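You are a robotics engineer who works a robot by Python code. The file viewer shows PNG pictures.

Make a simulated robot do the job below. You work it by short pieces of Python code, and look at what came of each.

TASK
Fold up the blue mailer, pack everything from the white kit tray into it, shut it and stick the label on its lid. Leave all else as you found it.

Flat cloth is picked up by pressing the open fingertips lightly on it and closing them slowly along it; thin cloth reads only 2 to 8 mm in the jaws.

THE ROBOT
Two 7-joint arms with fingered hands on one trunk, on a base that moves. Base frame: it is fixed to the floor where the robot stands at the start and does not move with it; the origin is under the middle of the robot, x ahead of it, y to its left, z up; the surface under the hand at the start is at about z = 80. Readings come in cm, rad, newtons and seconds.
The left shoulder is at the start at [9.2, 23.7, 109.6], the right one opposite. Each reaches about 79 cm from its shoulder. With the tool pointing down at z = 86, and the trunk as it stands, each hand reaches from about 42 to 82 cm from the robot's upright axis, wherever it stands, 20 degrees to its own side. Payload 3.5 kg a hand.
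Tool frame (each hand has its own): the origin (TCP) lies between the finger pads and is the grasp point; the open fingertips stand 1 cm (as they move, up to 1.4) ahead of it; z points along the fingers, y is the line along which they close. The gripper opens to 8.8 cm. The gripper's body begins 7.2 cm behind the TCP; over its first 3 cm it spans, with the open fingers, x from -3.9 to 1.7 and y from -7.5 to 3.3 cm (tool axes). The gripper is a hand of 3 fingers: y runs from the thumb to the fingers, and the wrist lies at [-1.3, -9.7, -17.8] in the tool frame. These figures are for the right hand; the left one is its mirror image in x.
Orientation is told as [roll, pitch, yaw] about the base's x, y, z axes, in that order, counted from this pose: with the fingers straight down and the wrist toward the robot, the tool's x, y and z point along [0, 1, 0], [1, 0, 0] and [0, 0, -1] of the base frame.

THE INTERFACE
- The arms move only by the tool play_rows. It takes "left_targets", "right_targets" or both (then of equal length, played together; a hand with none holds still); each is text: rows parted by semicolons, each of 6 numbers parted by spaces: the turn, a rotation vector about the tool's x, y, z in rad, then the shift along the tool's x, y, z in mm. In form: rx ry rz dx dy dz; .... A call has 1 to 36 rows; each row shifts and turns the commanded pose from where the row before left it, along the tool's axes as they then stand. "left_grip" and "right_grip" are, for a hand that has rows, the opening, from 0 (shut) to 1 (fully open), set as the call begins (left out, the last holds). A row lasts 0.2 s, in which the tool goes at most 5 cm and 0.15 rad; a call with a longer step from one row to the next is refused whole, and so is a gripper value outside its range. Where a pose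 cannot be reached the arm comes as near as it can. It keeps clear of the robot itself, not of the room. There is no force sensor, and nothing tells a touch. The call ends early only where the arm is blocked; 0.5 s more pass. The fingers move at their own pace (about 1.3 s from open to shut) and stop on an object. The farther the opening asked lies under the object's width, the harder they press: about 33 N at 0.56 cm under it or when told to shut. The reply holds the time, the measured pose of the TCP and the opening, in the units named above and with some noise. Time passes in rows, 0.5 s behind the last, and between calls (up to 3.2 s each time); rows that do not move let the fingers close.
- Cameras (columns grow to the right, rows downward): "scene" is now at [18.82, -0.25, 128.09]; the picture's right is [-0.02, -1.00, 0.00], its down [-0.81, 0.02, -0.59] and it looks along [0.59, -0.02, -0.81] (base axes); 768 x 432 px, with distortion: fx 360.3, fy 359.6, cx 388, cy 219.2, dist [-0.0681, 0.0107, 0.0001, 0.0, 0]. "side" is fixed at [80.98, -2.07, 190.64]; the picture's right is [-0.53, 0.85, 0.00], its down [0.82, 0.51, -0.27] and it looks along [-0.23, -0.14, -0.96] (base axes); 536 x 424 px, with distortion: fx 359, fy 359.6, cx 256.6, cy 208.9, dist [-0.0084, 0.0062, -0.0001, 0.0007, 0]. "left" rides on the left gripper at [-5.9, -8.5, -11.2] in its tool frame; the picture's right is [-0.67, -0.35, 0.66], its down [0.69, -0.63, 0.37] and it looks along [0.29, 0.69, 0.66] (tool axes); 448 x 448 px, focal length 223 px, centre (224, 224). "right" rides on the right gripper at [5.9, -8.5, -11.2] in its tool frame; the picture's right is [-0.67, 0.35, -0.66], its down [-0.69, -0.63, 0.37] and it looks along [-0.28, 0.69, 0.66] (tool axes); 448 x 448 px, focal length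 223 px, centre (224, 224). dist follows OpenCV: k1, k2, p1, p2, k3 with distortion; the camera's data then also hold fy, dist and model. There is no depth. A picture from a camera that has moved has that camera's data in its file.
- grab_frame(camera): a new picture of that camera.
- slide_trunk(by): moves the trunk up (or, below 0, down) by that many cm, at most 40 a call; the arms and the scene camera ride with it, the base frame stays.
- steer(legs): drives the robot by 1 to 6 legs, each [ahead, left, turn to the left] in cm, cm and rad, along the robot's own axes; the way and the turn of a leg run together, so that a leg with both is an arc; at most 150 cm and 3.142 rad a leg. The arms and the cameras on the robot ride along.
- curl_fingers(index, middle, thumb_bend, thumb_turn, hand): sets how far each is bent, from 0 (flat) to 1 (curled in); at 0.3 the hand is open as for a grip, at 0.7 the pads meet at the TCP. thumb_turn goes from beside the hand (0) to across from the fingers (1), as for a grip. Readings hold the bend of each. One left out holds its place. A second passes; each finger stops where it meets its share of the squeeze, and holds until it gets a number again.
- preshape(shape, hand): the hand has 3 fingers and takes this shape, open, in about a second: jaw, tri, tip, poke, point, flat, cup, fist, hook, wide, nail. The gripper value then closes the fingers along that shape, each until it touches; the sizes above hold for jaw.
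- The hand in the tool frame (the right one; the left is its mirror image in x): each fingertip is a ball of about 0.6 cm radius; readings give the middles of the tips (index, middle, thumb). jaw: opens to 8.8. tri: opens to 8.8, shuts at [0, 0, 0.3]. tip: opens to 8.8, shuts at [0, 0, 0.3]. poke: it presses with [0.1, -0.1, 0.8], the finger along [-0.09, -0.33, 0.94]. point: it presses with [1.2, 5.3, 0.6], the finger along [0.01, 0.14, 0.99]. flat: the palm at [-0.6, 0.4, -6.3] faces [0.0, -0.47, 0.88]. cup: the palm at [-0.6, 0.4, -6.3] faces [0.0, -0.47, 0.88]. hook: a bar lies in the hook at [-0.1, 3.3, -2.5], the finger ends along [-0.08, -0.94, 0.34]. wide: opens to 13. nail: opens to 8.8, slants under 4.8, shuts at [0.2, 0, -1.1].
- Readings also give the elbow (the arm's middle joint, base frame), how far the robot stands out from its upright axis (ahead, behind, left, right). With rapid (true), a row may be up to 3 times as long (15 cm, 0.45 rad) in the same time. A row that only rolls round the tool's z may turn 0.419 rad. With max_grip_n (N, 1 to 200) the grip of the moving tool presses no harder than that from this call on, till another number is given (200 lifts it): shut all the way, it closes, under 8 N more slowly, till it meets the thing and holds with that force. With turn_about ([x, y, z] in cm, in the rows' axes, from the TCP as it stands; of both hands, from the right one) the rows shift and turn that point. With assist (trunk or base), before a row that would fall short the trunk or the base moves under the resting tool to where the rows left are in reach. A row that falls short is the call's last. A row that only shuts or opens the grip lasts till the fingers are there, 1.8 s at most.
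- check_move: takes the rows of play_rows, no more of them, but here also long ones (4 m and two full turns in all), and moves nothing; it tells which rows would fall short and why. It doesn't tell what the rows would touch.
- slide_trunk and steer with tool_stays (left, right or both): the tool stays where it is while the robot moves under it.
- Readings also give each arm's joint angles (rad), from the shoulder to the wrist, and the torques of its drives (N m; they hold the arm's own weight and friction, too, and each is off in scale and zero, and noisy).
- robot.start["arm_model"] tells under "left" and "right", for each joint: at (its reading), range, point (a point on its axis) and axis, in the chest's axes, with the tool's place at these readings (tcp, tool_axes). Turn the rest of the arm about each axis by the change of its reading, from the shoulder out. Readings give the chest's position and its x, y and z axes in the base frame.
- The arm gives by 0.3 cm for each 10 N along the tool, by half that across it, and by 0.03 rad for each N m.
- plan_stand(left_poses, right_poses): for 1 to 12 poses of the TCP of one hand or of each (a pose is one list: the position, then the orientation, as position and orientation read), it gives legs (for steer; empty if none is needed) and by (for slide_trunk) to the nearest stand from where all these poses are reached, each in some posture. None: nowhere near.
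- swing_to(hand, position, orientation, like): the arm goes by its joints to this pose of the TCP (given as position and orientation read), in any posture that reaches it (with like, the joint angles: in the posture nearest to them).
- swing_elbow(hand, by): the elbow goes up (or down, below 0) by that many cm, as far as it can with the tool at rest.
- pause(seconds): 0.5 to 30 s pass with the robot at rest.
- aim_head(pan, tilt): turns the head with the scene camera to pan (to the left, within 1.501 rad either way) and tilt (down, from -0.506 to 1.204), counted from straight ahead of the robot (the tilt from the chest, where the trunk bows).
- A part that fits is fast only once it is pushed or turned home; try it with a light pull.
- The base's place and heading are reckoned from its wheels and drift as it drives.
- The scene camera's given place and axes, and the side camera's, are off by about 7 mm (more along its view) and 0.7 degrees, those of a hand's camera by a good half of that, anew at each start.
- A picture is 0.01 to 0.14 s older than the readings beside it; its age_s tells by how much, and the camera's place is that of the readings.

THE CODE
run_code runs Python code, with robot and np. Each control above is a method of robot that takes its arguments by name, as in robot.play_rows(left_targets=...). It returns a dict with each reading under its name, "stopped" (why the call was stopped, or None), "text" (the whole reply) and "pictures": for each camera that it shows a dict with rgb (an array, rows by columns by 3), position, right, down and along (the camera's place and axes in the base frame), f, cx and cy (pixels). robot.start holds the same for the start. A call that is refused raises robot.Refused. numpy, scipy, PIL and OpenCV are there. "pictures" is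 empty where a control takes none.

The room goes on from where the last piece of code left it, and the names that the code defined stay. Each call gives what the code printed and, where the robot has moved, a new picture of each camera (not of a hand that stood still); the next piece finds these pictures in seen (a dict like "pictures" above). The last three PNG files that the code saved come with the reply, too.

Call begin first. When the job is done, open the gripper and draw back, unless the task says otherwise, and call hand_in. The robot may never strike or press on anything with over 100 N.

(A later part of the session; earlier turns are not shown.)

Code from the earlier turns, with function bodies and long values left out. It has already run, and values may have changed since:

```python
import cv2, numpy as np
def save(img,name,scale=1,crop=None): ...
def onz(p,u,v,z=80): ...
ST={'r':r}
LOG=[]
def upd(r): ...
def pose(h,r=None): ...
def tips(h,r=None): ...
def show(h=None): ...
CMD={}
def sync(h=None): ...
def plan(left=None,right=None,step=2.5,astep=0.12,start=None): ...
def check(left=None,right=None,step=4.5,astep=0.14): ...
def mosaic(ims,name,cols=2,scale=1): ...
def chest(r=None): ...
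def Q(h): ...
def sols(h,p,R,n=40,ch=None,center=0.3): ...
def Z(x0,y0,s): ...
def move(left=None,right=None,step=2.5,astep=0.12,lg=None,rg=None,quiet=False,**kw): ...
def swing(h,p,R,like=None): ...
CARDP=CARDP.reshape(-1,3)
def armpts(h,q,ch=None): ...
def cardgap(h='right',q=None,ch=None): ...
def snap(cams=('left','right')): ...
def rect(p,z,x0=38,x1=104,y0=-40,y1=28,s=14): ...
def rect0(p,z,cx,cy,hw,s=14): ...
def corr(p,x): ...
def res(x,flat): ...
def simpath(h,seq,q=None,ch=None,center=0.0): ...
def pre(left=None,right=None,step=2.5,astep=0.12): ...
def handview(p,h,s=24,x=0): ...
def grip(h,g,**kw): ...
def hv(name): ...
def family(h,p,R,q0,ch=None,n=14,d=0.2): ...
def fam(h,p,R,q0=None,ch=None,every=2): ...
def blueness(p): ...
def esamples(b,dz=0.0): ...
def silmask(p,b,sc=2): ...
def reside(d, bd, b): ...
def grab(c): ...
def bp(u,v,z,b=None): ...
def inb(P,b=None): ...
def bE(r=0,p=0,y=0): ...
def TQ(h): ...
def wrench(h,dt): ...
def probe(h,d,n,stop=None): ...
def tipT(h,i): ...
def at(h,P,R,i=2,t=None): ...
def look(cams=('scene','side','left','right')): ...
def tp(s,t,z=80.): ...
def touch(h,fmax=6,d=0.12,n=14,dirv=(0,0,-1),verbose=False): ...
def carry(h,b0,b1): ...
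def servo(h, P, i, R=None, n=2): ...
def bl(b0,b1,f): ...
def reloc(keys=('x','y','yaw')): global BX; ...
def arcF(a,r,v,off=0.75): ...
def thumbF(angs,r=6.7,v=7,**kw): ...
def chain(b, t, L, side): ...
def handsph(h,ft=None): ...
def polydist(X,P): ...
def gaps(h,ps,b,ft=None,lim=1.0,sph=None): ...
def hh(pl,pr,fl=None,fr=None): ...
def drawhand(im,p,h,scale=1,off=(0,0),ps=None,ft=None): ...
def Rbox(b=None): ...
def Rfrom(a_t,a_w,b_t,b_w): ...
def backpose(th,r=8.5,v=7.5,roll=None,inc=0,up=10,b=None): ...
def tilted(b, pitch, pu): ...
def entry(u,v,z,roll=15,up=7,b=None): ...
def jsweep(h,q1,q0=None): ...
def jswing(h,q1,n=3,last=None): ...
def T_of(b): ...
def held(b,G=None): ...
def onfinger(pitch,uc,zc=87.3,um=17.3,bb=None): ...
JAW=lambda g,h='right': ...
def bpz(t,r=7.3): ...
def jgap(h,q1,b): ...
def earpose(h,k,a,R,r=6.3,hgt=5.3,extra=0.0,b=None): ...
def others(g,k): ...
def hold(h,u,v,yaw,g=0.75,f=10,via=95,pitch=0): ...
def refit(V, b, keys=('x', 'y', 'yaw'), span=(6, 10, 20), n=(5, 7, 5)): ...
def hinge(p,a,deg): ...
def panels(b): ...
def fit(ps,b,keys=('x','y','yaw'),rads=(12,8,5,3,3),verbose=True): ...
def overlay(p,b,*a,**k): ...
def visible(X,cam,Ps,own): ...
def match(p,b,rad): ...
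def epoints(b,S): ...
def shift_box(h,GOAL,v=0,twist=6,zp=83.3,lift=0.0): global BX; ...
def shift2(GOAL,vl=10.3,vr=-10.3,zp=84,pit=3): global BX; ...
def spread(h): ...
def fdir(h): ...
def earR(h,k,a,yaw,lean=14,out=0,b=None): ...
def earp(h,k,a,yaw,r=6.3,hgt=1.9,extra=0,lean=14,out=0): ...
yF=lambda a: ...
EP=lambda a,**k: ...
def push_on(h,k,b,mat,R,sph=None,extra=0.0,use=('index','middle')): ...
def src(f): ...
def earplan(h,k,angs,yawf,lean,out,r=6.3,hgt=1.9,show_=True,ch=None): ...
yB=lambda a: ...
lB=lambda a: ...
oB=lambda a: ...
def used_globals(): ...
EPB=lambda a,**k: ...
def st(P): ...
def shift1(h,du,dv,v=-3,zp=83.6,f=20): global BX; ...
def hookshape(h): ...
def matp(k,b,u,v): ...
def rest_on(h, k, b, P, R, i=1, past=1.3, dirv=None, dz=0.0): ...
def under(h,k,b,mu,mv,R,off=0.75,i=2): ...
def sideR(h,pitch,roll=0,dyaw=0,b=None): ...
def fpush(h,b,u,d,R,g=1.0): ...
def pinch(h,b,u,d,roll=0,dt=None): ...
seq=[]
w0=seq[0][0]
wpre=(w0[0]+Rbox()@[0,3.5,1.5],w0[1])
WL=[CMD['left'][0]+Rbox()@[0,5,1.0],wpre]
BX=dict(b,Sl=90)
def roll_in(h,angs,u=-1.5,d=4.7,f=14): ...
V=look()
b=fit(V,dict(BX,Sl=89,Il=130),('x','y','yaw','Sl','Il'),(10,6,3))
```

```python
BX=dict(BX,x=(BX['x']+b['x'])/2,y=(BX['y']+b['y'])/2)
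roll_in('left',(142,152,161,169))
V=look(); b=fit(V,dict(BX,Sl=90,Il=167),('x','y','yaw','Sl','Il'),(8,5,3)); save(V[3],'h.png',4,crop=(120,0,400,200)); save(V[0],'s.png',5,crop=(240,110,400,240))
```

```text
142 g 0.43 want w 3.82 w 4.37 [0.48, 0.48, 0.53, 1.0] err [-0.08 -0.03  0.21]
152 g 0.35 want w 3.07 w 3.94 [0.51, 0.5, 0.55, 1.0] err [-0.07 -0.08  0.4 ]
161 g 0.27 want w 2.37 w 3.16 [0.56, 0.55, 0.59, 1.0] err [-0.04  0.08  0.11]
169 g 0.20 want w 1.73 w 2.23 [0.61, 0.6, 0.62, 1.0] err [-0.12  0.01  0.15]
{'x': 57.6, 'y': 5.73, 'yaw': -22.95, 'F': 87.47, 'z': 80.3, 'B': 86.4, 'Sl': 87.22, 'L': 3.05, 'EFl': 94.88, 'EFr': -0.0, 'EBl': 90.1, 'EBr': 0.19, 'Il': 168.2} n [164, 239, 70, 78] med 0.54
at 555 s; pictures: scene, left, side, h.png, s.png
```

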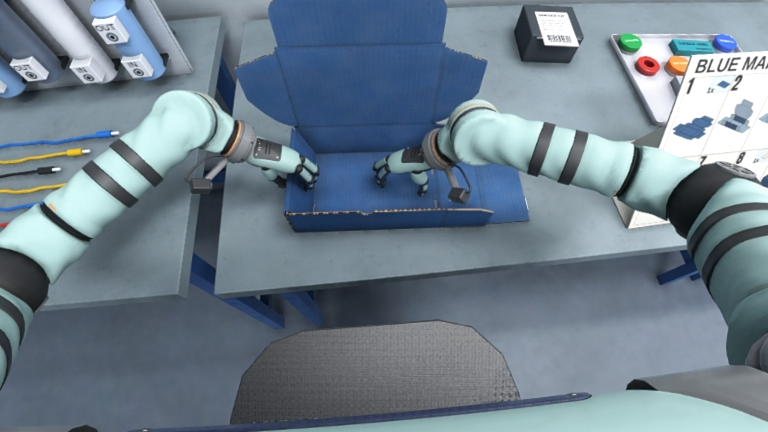

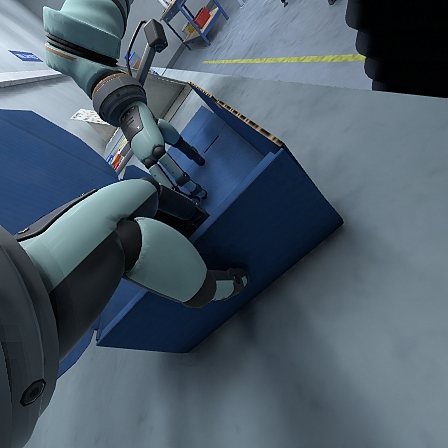

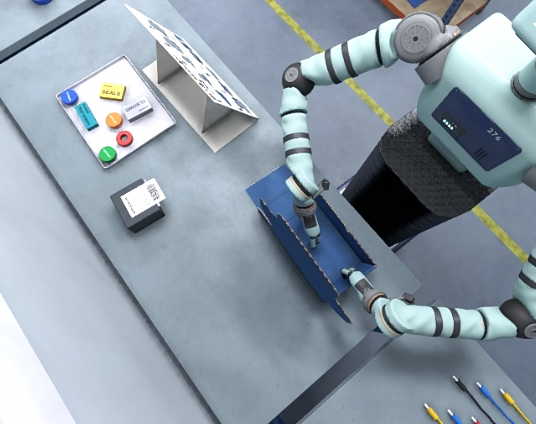

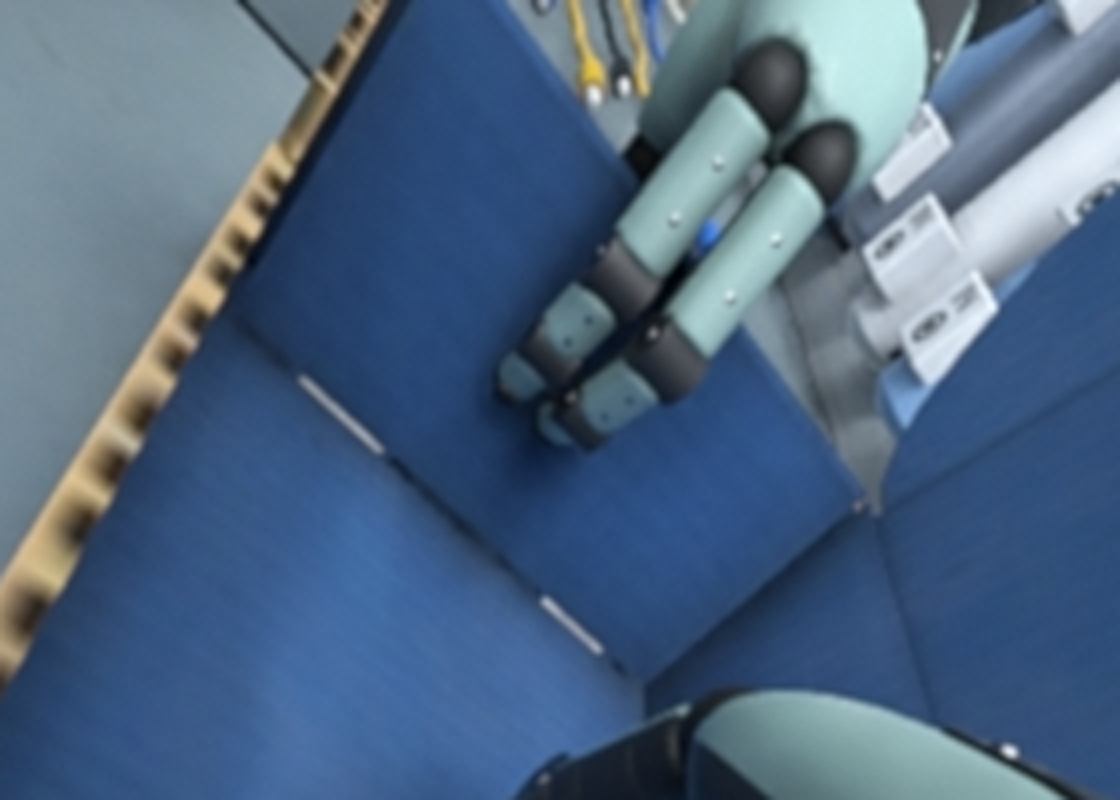

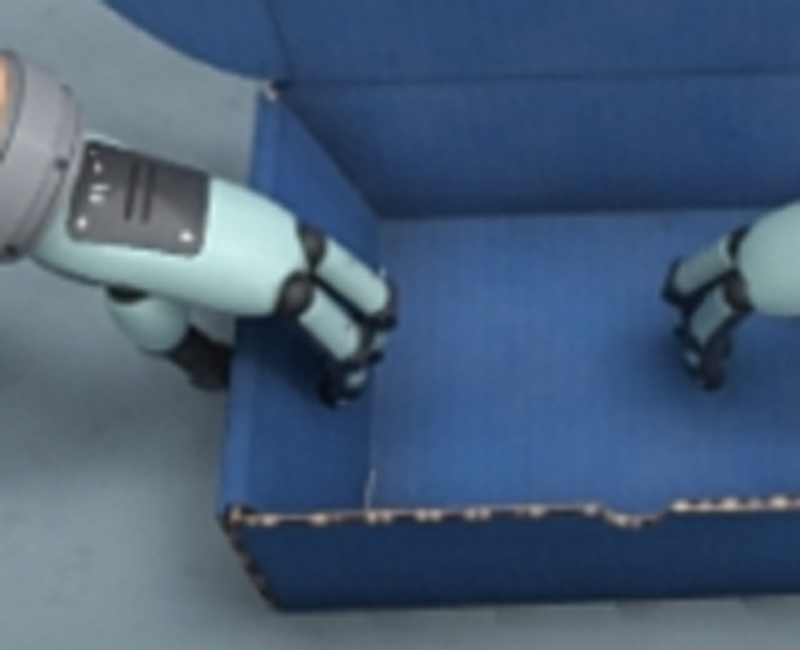

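```python
roll_in('left',(175,),f=20)
w,g=pinch('left',dict(BX,Sl=90,Il=180),-1.5,4.7)
move(left=[w],lg=0.0,max_grip_n=25,quiet=True); upd(robot.pause(seconds=1.0)); print(ST['r']['left_gripper_width'],inb(tips('left')))
V=look(); b=fit(V,dict(BX,Sl=90,Il=178),('x','y','yaw','Sl','Il'),(8,5,3)); save(V[3],'h.png',4,crop=(120,0,400,200)); save(V[0],'s.png',5,crop=(240,110,400,240))
```

```text
175 g 0.14 want w 1.25 w 2.15 [0.61, 0.6, 0.63, 1.0] err [-0.09 -0.11  0.31]
1.96 [[-2.14 10.67 84.01]
 [-0.67 10.53 84.04]
 [-1.56 13.48 83.99]]
{'x': 57.59, 'y': 5.72, 'yaw': -22.85, 'F': 87.47, 'z': 80.3, 'B': 86.4, 'Sl': 86.61, 'L': 3.05, 'EFl': 94.88, 'EFr': -0.0, 'EBl': 90.1, 'EBr': 0.19, 'Il': 169.97} n [163, 234, 72, 80] med 0.54
at 557 s; pictures: scene, left, side, h.png, s.png
```

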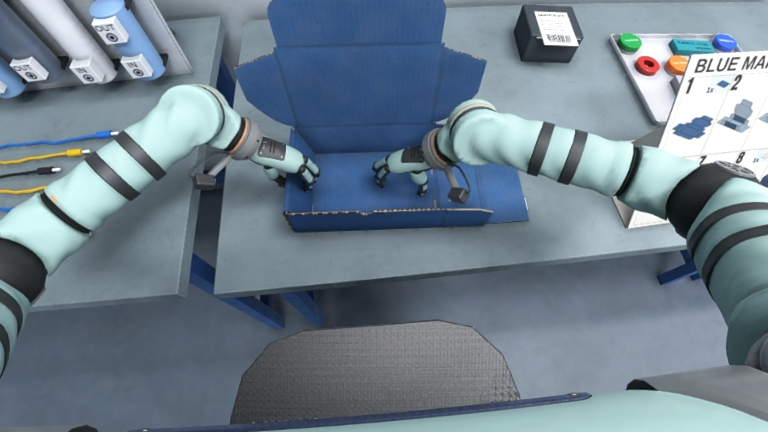

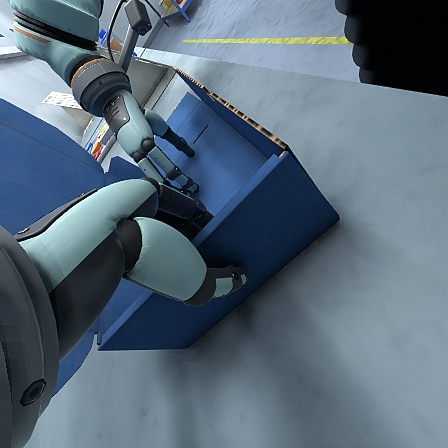

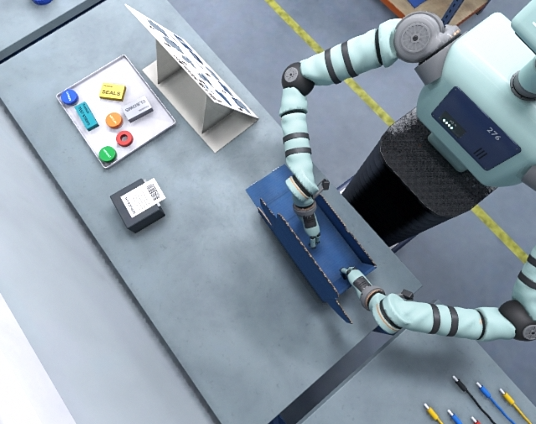

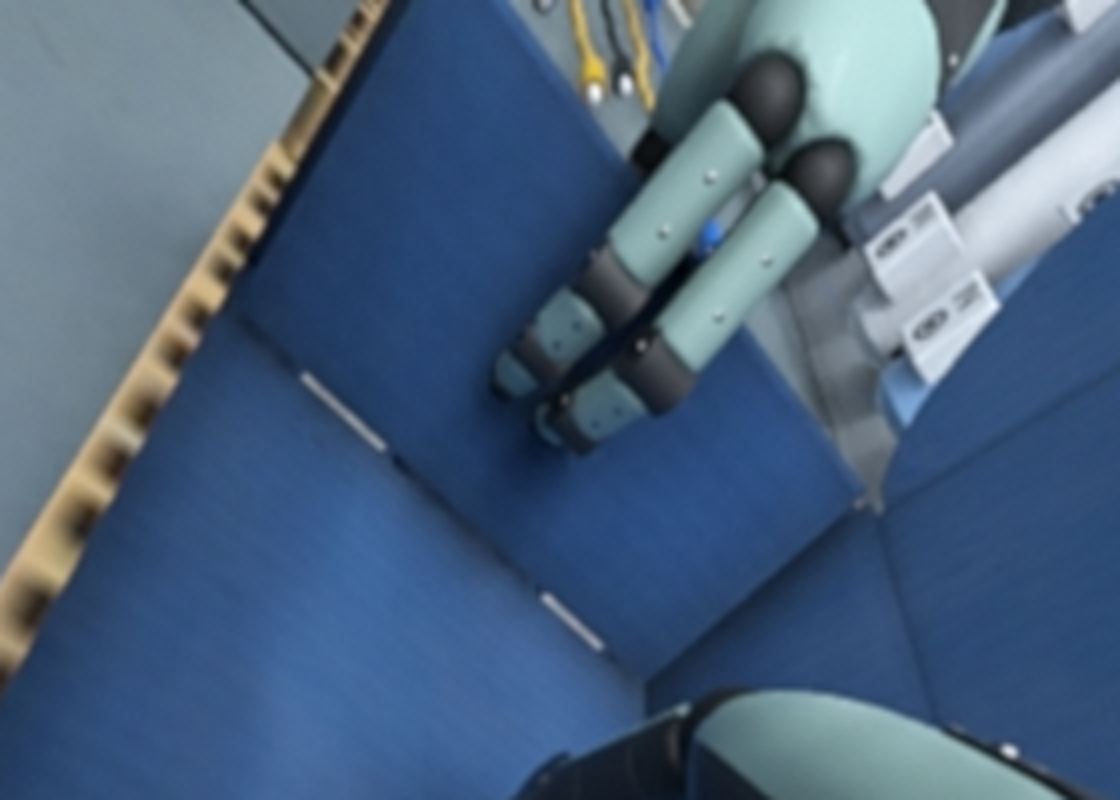

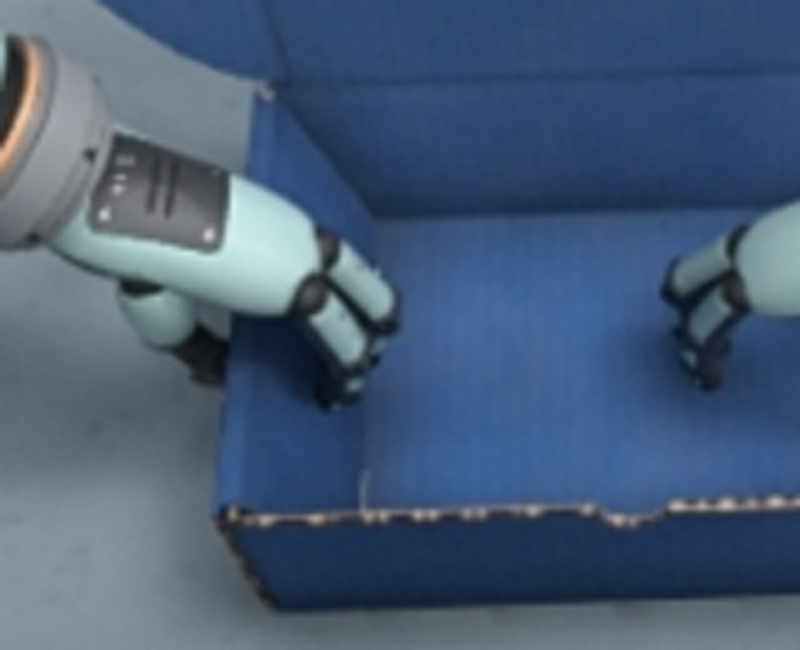

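```python
zz=Z(120,0,4)
for z_ in (80.3,80.5):
    print(z_,[inb(onz(V[3],*zz(*uv),z_)) for uv in ((303,373),(385,448),(543,595),(603,650))])
zs=Z(240,110,5)
print([inb(onz(V[0],*zs(*uv),80.4)) for uv in ((366,470),(363,510),(377,270))])
print('right slots',[inb(onz(V[3],*uv,80.3)) for uv in ((83,347),(158,356),(82,360),(158,368),(236,369),(271,373),(236,377),(271,381))])
print(ST['r']['text'])
save(V[3],'h.png',10,crop=(170,70,290,180))
```

```text
80.3 [array([-5.81, 10.86, 80.3 ]), array([-3.04, 10.87, 80.3 ]), array([ 3.35, 10.78, 80.3 ]), array([ 6.23, 10.78, 80.3 ])]
80.5 [array([-5.86, 10.47, 80.5 ]), array([-3.13, 10.48, 80.5 ]), array([ 3.15, 10.39, 80.5 ]), array([ 5.98, 10.39, 80.5 ])]
[array([-2.99, 10.02, 80.4 ]), array([-4.64, 10.06, 80.4 ]), array([ 5.84, 10.03, 80.4 ])]
right slots [array([ -6.26, -12.39,  80.3 ]), array([ -2.71, -12.24,  80.3 ]), array([ -6.09, -12.85,  80.3 ]), array([ -2.55, -12.74,  80.3 ]), array([  2.83, -12.19,  80.3 ]), array([  6.29, -12.06,  80.3 ]), array([  2.88, -12.61,  80.3 ]), array([  6.29, -12.53,  80.3 ])]
time_s: 557.1
left_position: [60.86, 17.81, 84.2]
left_orientation: [0.005, -0.008, -1.964]
left_gripper_width: 1.96
left_shape: jaw
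left_bend: [0.61, 0.6, 0.64, 1.0]
left_fingertips: [[-0.59, 1.72, 0.2], [0.88, 1.87, 0.18], [-0.01, -1.08, 0.2]]
left_joint angles: [0.705, 0.733, -0.78, 1.604, 1.847, -1.353, -0.567]
left_joint torques: [8.92, 6.44, 5.13, 1.44, -0.88, -1.1, 0.11]
left_elbow: [51.49, 51.32, 103.61]
right_position: [54.41, 0.22, 81.22]
right_orientation: [0.0, -0.002, 0.854]
right_gripper_width: 6.36
right_shape: jaw
right_bend: [0.41, 0.41, 0.42, 0.99]
right_fingertips: [[0.43, 3.74, 0.35], [-0.9, 3.87, 0.28], [0.06, -3.62, 0.3]]
right_joint angles: [0.824, 0.738, -1.11, 1.677, 1.381, -0.899, 0.002]
right_joint torques: [4.5, 4.9, -0.58, -0.42, -0.1, -1.28, -0.13]
right_elbow: [25.57, -23.68, 105.33]
trunk travel left (down, up): [-28.6, 16.8]
robot x, y, heading: [15.92, 21.96, -0.36]
stands out: [51.1, 25.6, 47.8, 46.2]
chest position: [15.18, 21.83, 120.96]
chest axes: [[0.9345, -0.3475, -0.0771], [0.3486, 0.9373, 0.0004], [0.0721, -0.0273, 0.997]]
head pan, tilt: [-0.08, 1.051]
at 557 s; pictures: h.png
```

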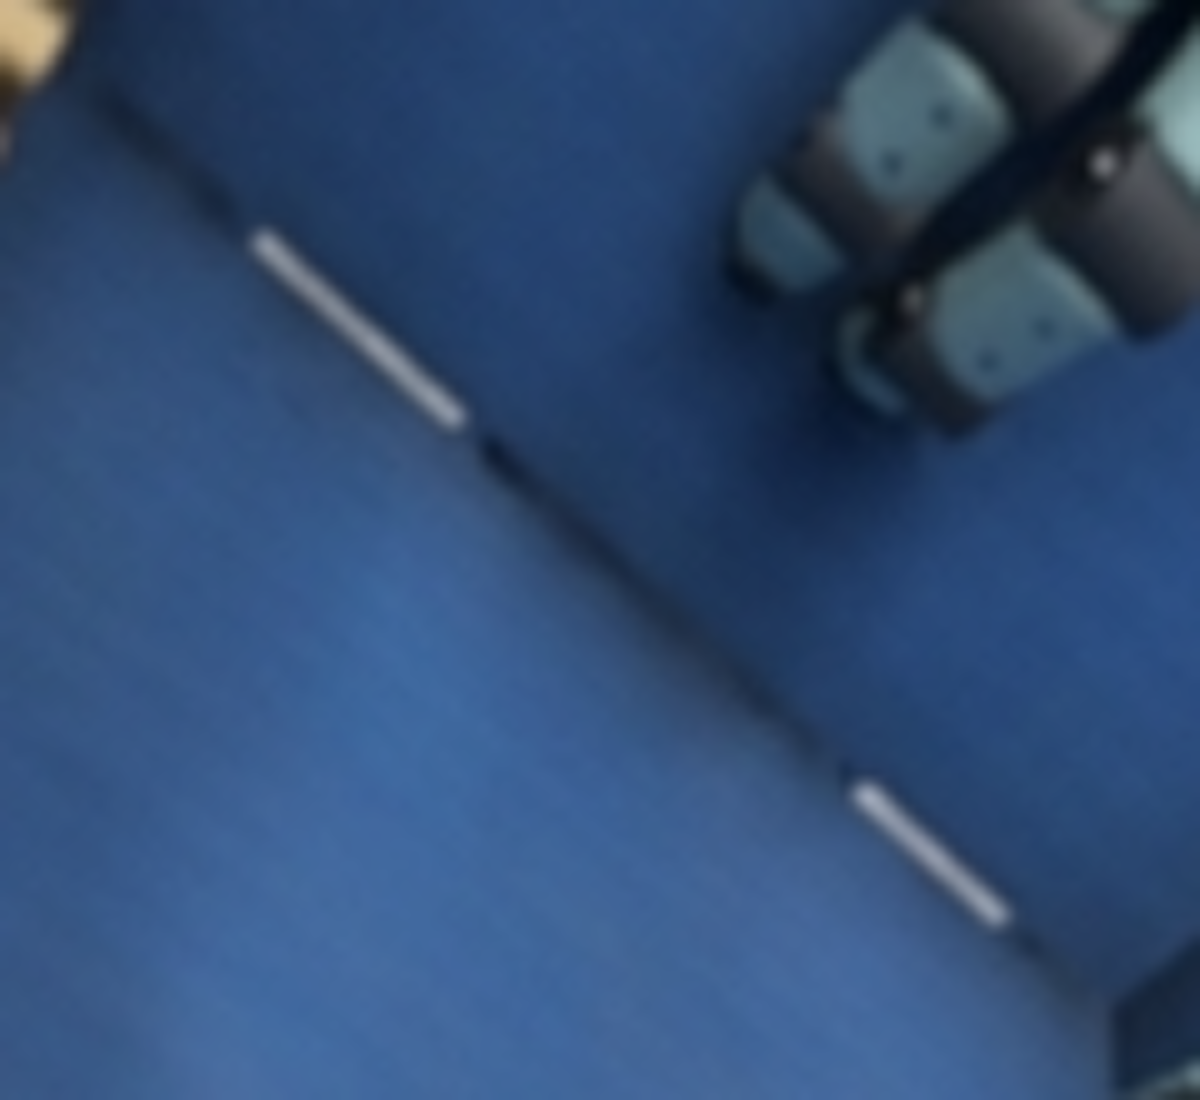

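```python
def tabpos(p=None):
    p=p or grab('right'); a=p['rgb'].astype(float); m=(a.min(2)>105)&((a[...,2]-a[...,0])<45)
    vv,uu=np.nonzero(m); X=np.array([inb(onz(p,u_,v_,80.45)) for u_,v_ in zip(uu,vv) if 170<u_<290 and 70<v_<180])
    for lo,hi in((-6.2,-2.8),(2.8,6.2)):
        k=(X[:,0]>lo)&(X[:,0]<hi)&(X[:,1]>8)&(X[:,1]<13.5); print('tab',k.sum(),X[k].mean(0) if k.any() else None,end='; ')
    print()
tabpos()
grip('left',0.0,max_grip_n=200); upd(robot.pause(seconds=1.5)); print(ST['r']['left_gripper_width'],ST['r']['left_joint torques']); tabpos()
```

```text
tab 41 [-4.52 10.49 80.45]; tab 33 [ 4.54 10.48 80.45]; 
1.86 [9.17, 6.46, 5.45, 1.29, -0.88, -1.06, 0.11]
tab 48 [-4.46 10.57 80.45]; tab 36 [ 4.48 10.57 80.45];
at 559 s; pictures: scene, side
```

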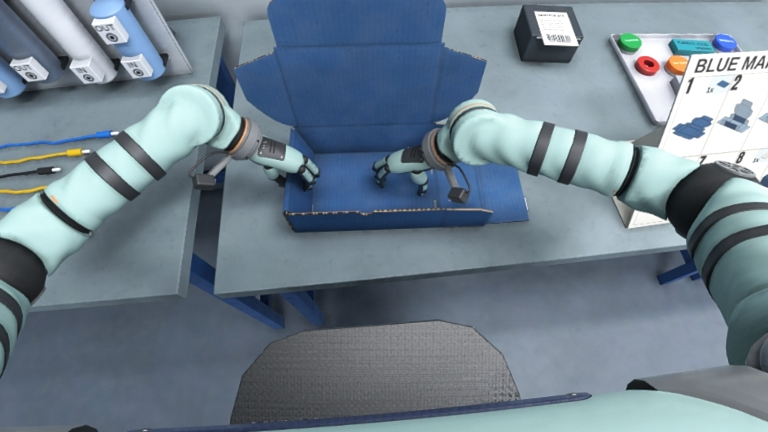

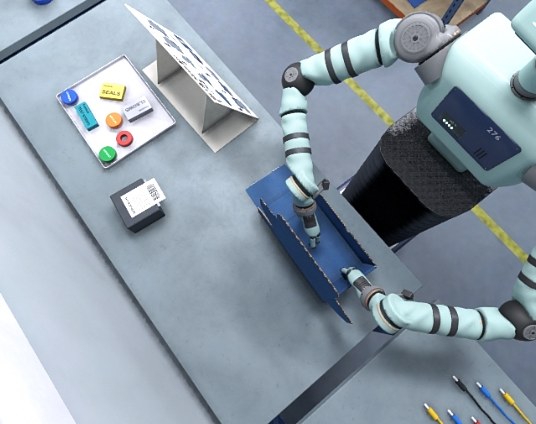

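```python
V=look()
save(V[2],'h.png',6,crop=(180,110,360,260))
save(V[2],'s.png',7,crop=(70,250,230,370))
save(V[3],'d.png',6,crop=(190,0,370,160))
```

```text
at 559 s; pictures: h.png, s.png, d.png
```

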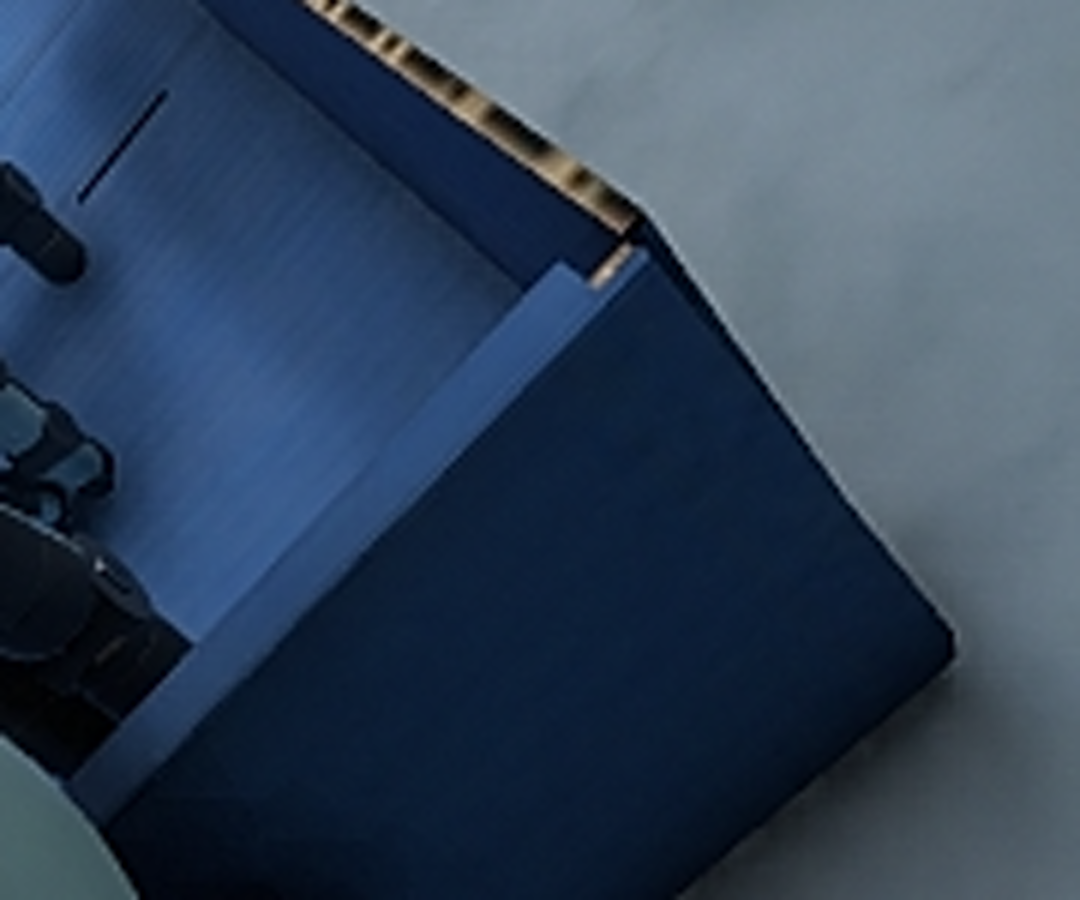

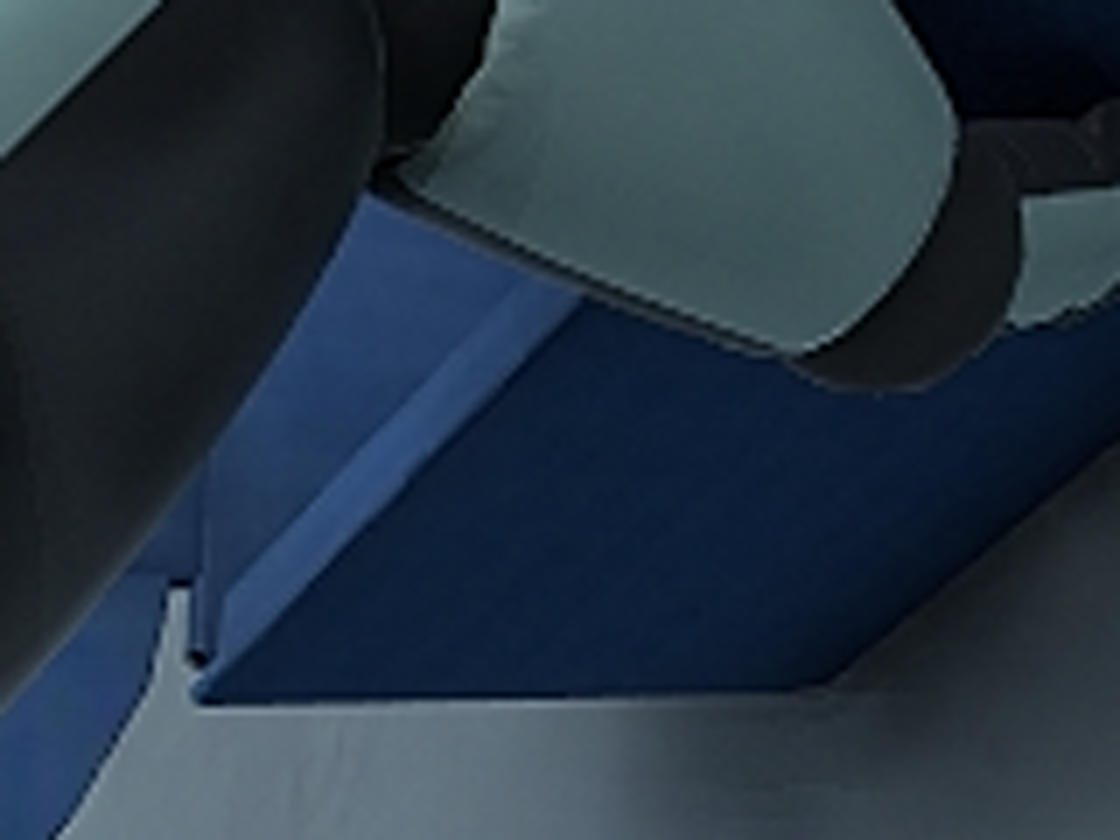

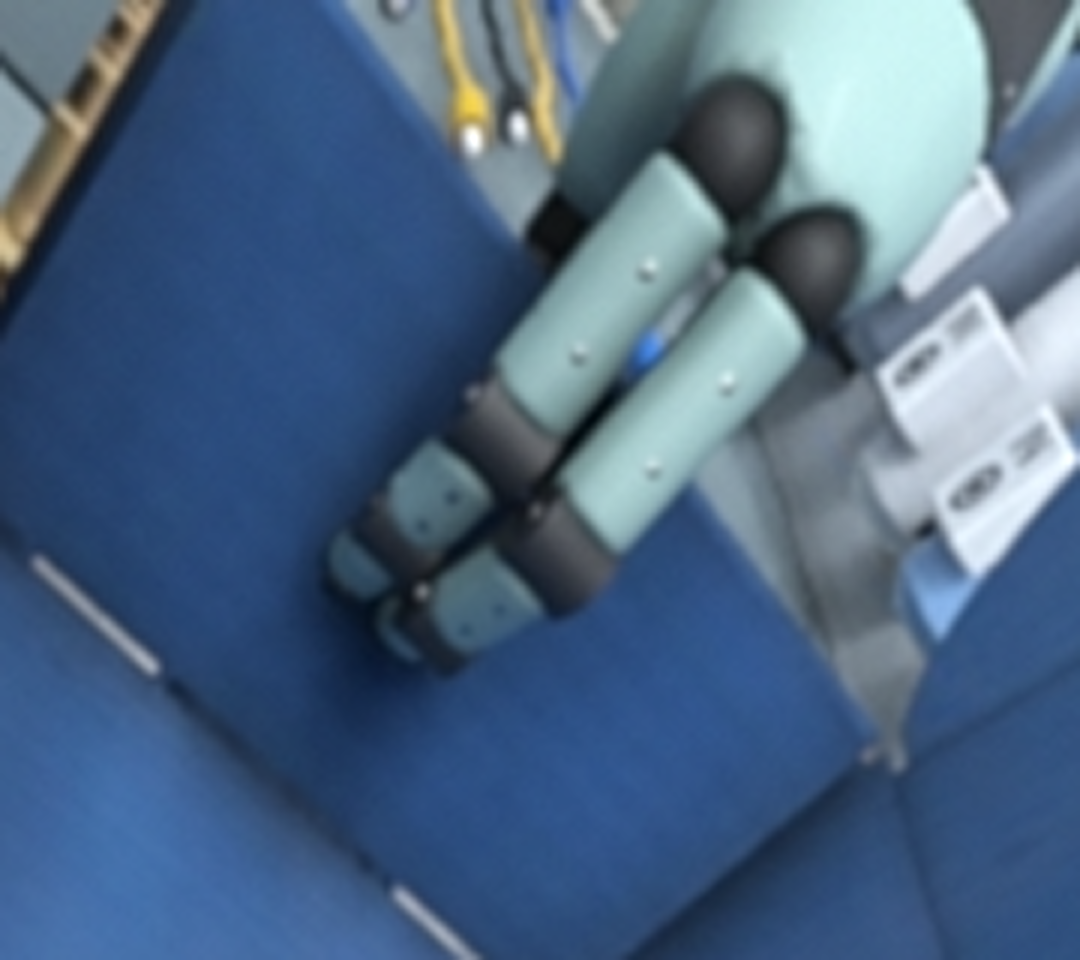

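```python
BX=dict(b,Sl=90)
grip('left',0.30,max_grip_n=200); tabpos()
t0=TQ('left')
move(left=[(bp(-1.0,12.2,82.8),sideR('left',3))],step=0.5,quiet=True); print(inb(tips('left')),wrench('left',TQ('left')-t0)); tabpos()
grip('left',0.0); upd(robot.pause(seconds=0.5)); print(ST['r']['left_gripper_width'],wrench('left',TQ('left')-t0),inb(tips('left'))); tabpos()
for p_ in (-3,-9):
    move(left=[(bp(-1.0,12.35,82.95),sideR('left',p_))],astep=0.04,quiet=True); print(p_,ST['r']['left_gripper_width'],wrench('left',TQ('left')-t0)); tabpos()
V=look(); save(V[3],'h.png',4,crop=(120,0,400,200))
```

```text
tab 53 [-4.54 10.52 80.45]; tab 40 [ 4.39 10.57 80.45]; 
[[-1.6  10.18 82.82]
 [-0.35 10.07 82.75]
 [-1.12 13.71 82.87]] [ 0.5   1.51 -2.09]
tab 50 [-4.57 10.53 80.45]; tab 41 [ 4.36 10.57 80.45]; 
1.51 [ 4.    5.84 -5.74] [[-2.16 11.59 82.71]
 [-0.15 11.59 82.83]
 [-1.26 13.32 82.87]]
tab 0 None; tab 2 [ 5.03 12.2  80.45]; 
-3 1.25 [ 2.91  4.99 -7.56]
tab 0 None; tab 1 [ 5.14 12.18 80.45]; 
-9 1.24 [ 2.46  7.08 -6.53]
tab 0 None; tab 1 [ 5.15 12.19 80.45];
at 564 s; pictures: scene, left, side, h.png
```

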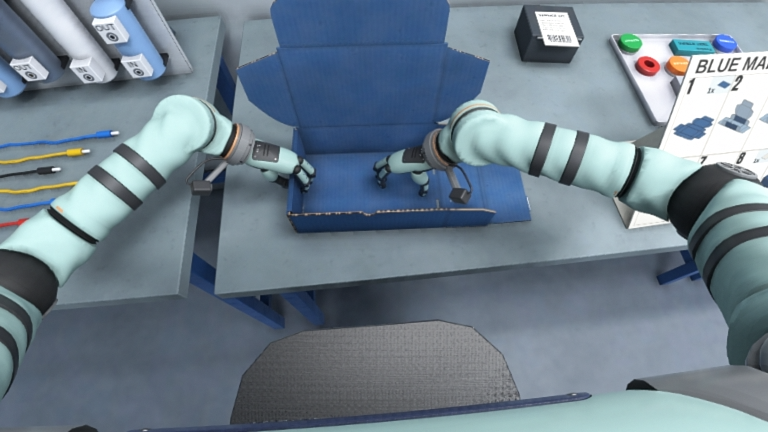

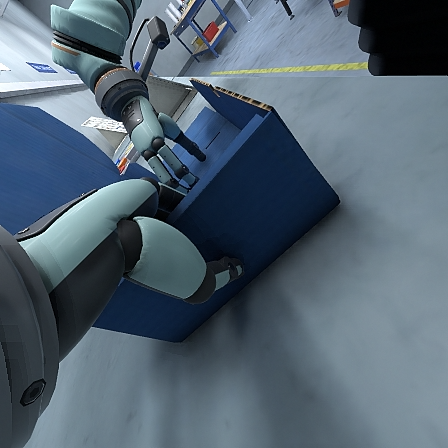

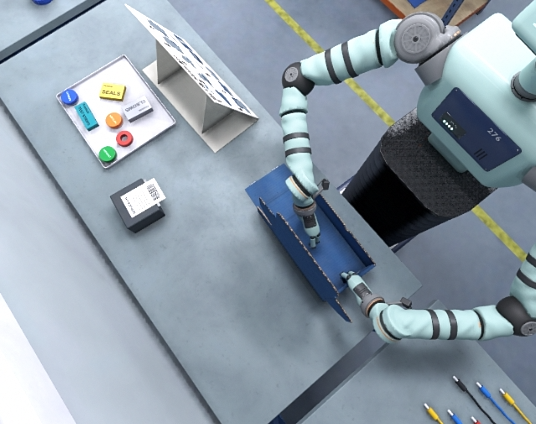

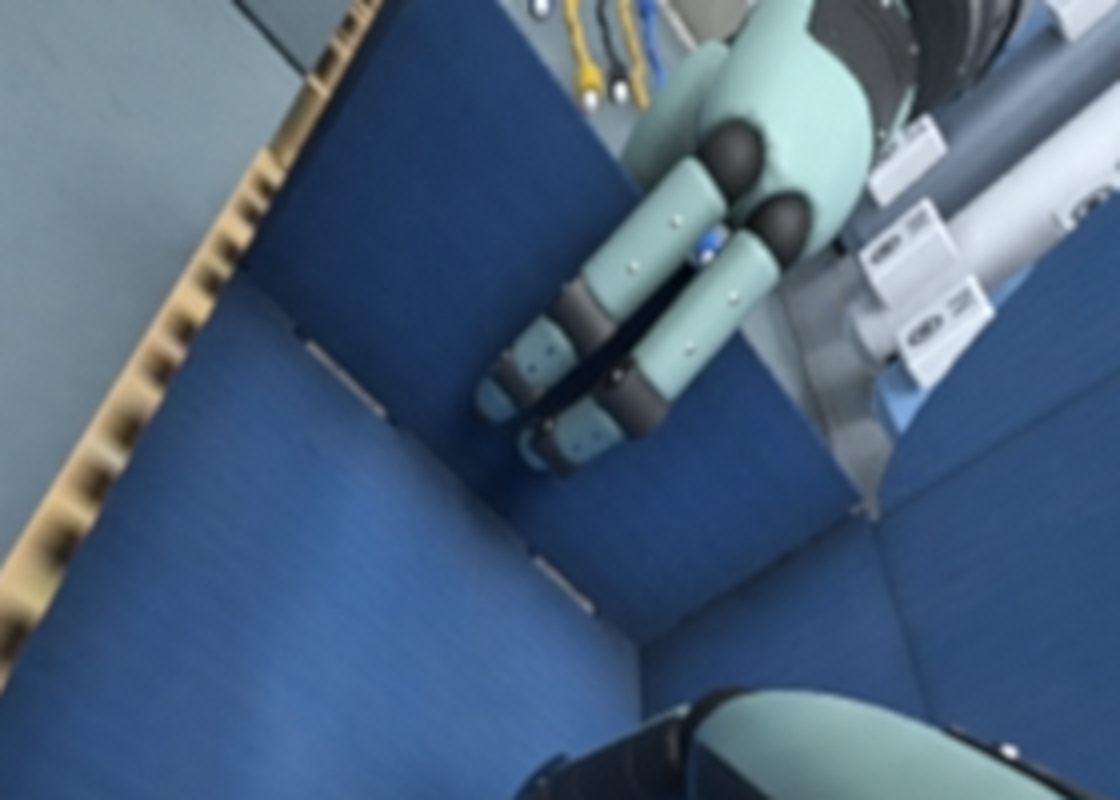

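```python
move(left=[(bp(-1.0,12.45,82.75),sideR('left',1))],astep=0.05,quiet=True)
save(grab('right'),'a.png',6,crop=(170,50,300,180))
grip('left',0.45)
move(left=[CMD['left'][0]+[0,0,9]],step=1.2,quiet=True)
V=look(); b=fit(V,dict(BX,Sl=90,Il=180,B=88,F=89,EFl=90,EBl=90),('x','y','yaw','Sl','Il','F','B','L'),(8,5,3)); save(V[3],'h.png',6,crop=(170,50,300,180)); save(overlay(V[2],b,2),'s.png')
```

```text
{'x': 57.47, 'y': 5.47, 'yaw': -22.71, 'F': 88.8, 'z': 80.3, 'B': 90.02, 'Sl': 87.42, 'L': -2.08, 'EFl': 90.0, 'EFr': -0.0, 'EBl': 90.0, 'EBr': 0.19, 'Il': 166.5} n [153, 188, 91, 85] med 0.48
at 569 s; pictures: scene, left, side, a.png, h.png, s.png
```

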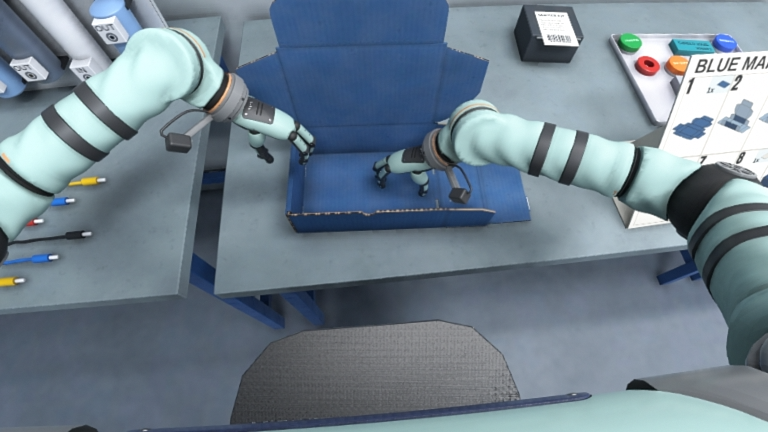

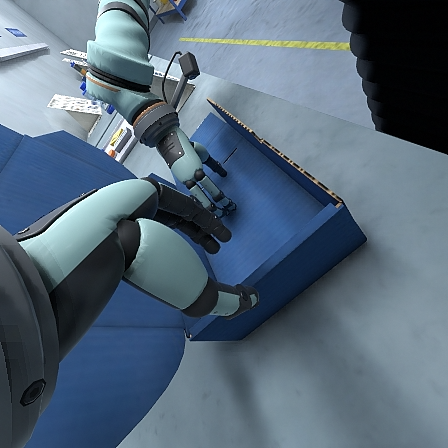

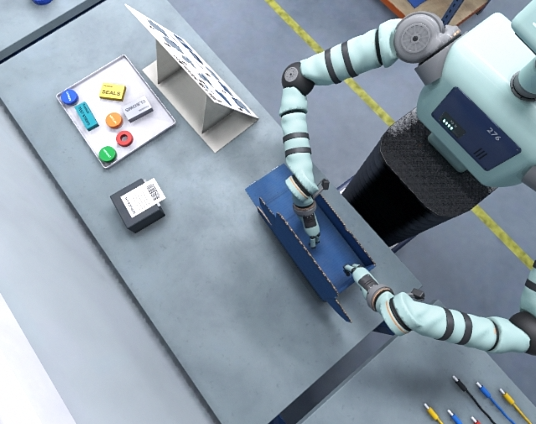

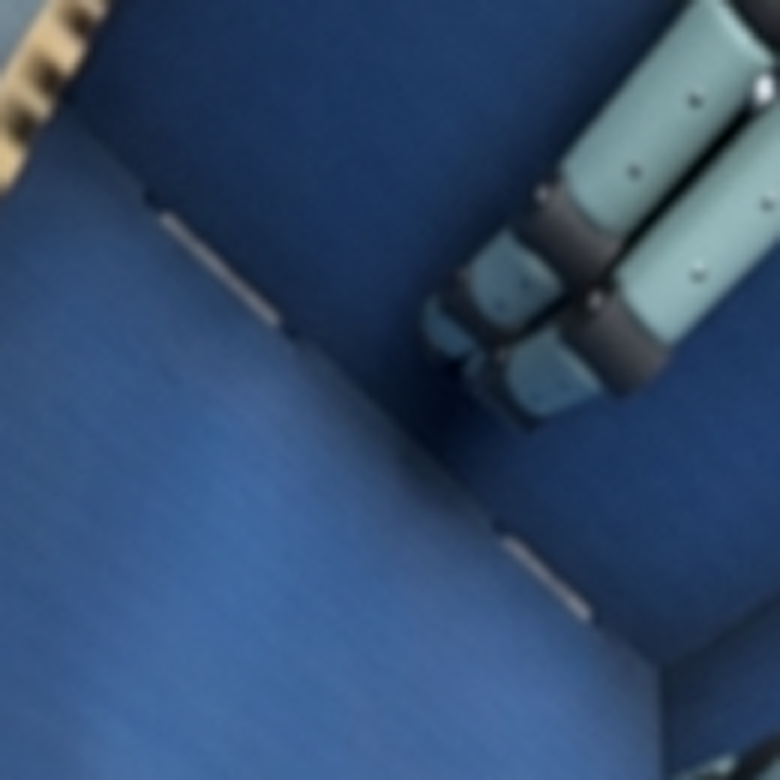

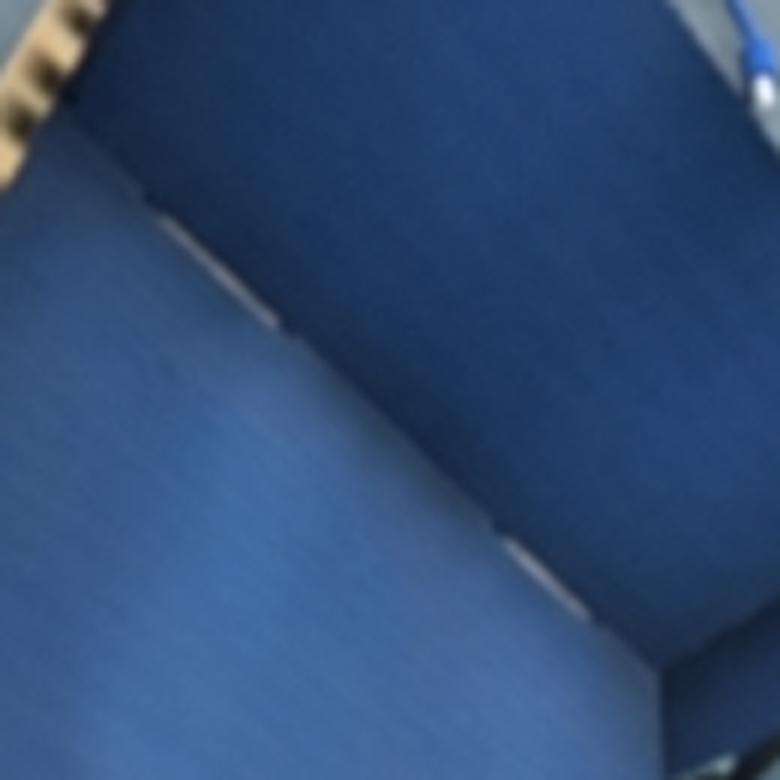

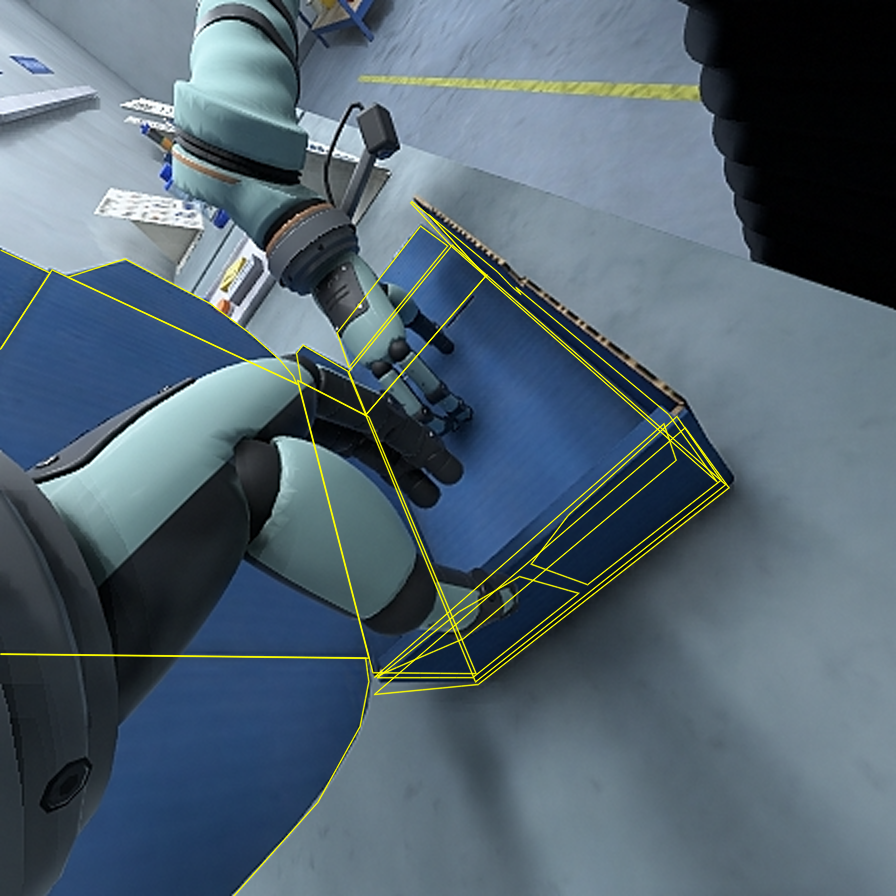

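```python
BX=dict(b,Sl=90,Il=180,B=89,L=-1,F=88.5,EFl=90,EBl=90)
ci,Ci=chest(); lat=np.array([-np.sin(-0.36),np.cos(-0.36),0])
L_=[l for l in LOG if l['time_s']>430]
print(len(L_),st(bp(0,0,80)))
for sh in (0,8,11,14):
    gs=[(cardgap('right',np.array(l['left_joint angles']),(np.array(l['chest position'])+lat*sh,np.array(l['chest axes']).T)),l['time_s']) for l in L_]
    print(sh,sorted(gs)[:3])
print(CARDP.min(0),CARDP.max(0))
```

```text
90 [27.2 17.2]
0 [(-1.0180171126927702, 501.3), (-0.9686837338922922, 499.3), (-0.924266798014064, 505.4)]
8 [(6.5755663134599125, 501.3), (6.596072556778536, 499.3), (6.649241884025766, 497.7)]
11 [(9.532247868715858, 501.3), (9.549361294490552, 499.3), (9.597711864781019, 497.7)]
14 [(12.503267763999325, 501.3), (12.518090338472874, 499.3), (12.563159434255489, 497.7)]
[ 13.5 -82.   80.4] [ 42.6 -33.9 106.5]
at 569 s; pictures: none, as the robot has not moved
```

```python
move(right=[CMD['right'][0]+[0,0,3]],left=[(bp(1.5,12.7,92),sideR('left',0))],quiet=True)
move(left=[(bp(1.5,12.7,84.5),sideR('left',0))],quiet=True)
grip('left',0.0,max_grip_n=20); print(ST['r']['left_gripper_width'])
move(left=[CMD['left'][0]+[0,0,0.2]],quiet=True)
pl0=pose('left')[0].copy()
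r=upd(robot.steer(legs=[[0.0,11,0]])); sync(); print(r['robot x, y, heading'],pose('left')[0]-pl0)
move(left=[CMD['left'][0]-[0,0,0.2]],quiet=True)
grip('left',0.45,max_grip_n=200)
move(left=[CMD['left'][0]+[0,0,9]],right=[CMD['right'][0]+[0,0,10]],quiet=True)
d_=pose('left')[0]-pl0
BX=dict(BX,x=BX['x']+d_[0],y=BX['y']+d_[1])
V=look(); b=fit([V[0],V[2],V[3]],BX,('x','y','yaw'),(14,10,6,3)); save(overlay(V[0],b,2),'s.png')
```

```text
0.28
[19.27, 32.4, -0.355] [ 3.74 10.49  0.08]
{'x': 60.97, 'y': 16.33, 'yaw': -23.56, 'F': 88.5, 'z': 80.3, 'B': 89.0, 'Sl': 90.0, 'L': -1.0, 'EFl': 90.0, 'EFr': -0.0, 'EBl': 90.0, 'EBr': 0.19, 'Il': 180.0} n [158, 120, 83] med 0.81
at 580 s; pictures: scene, right, left, side, s.png
```

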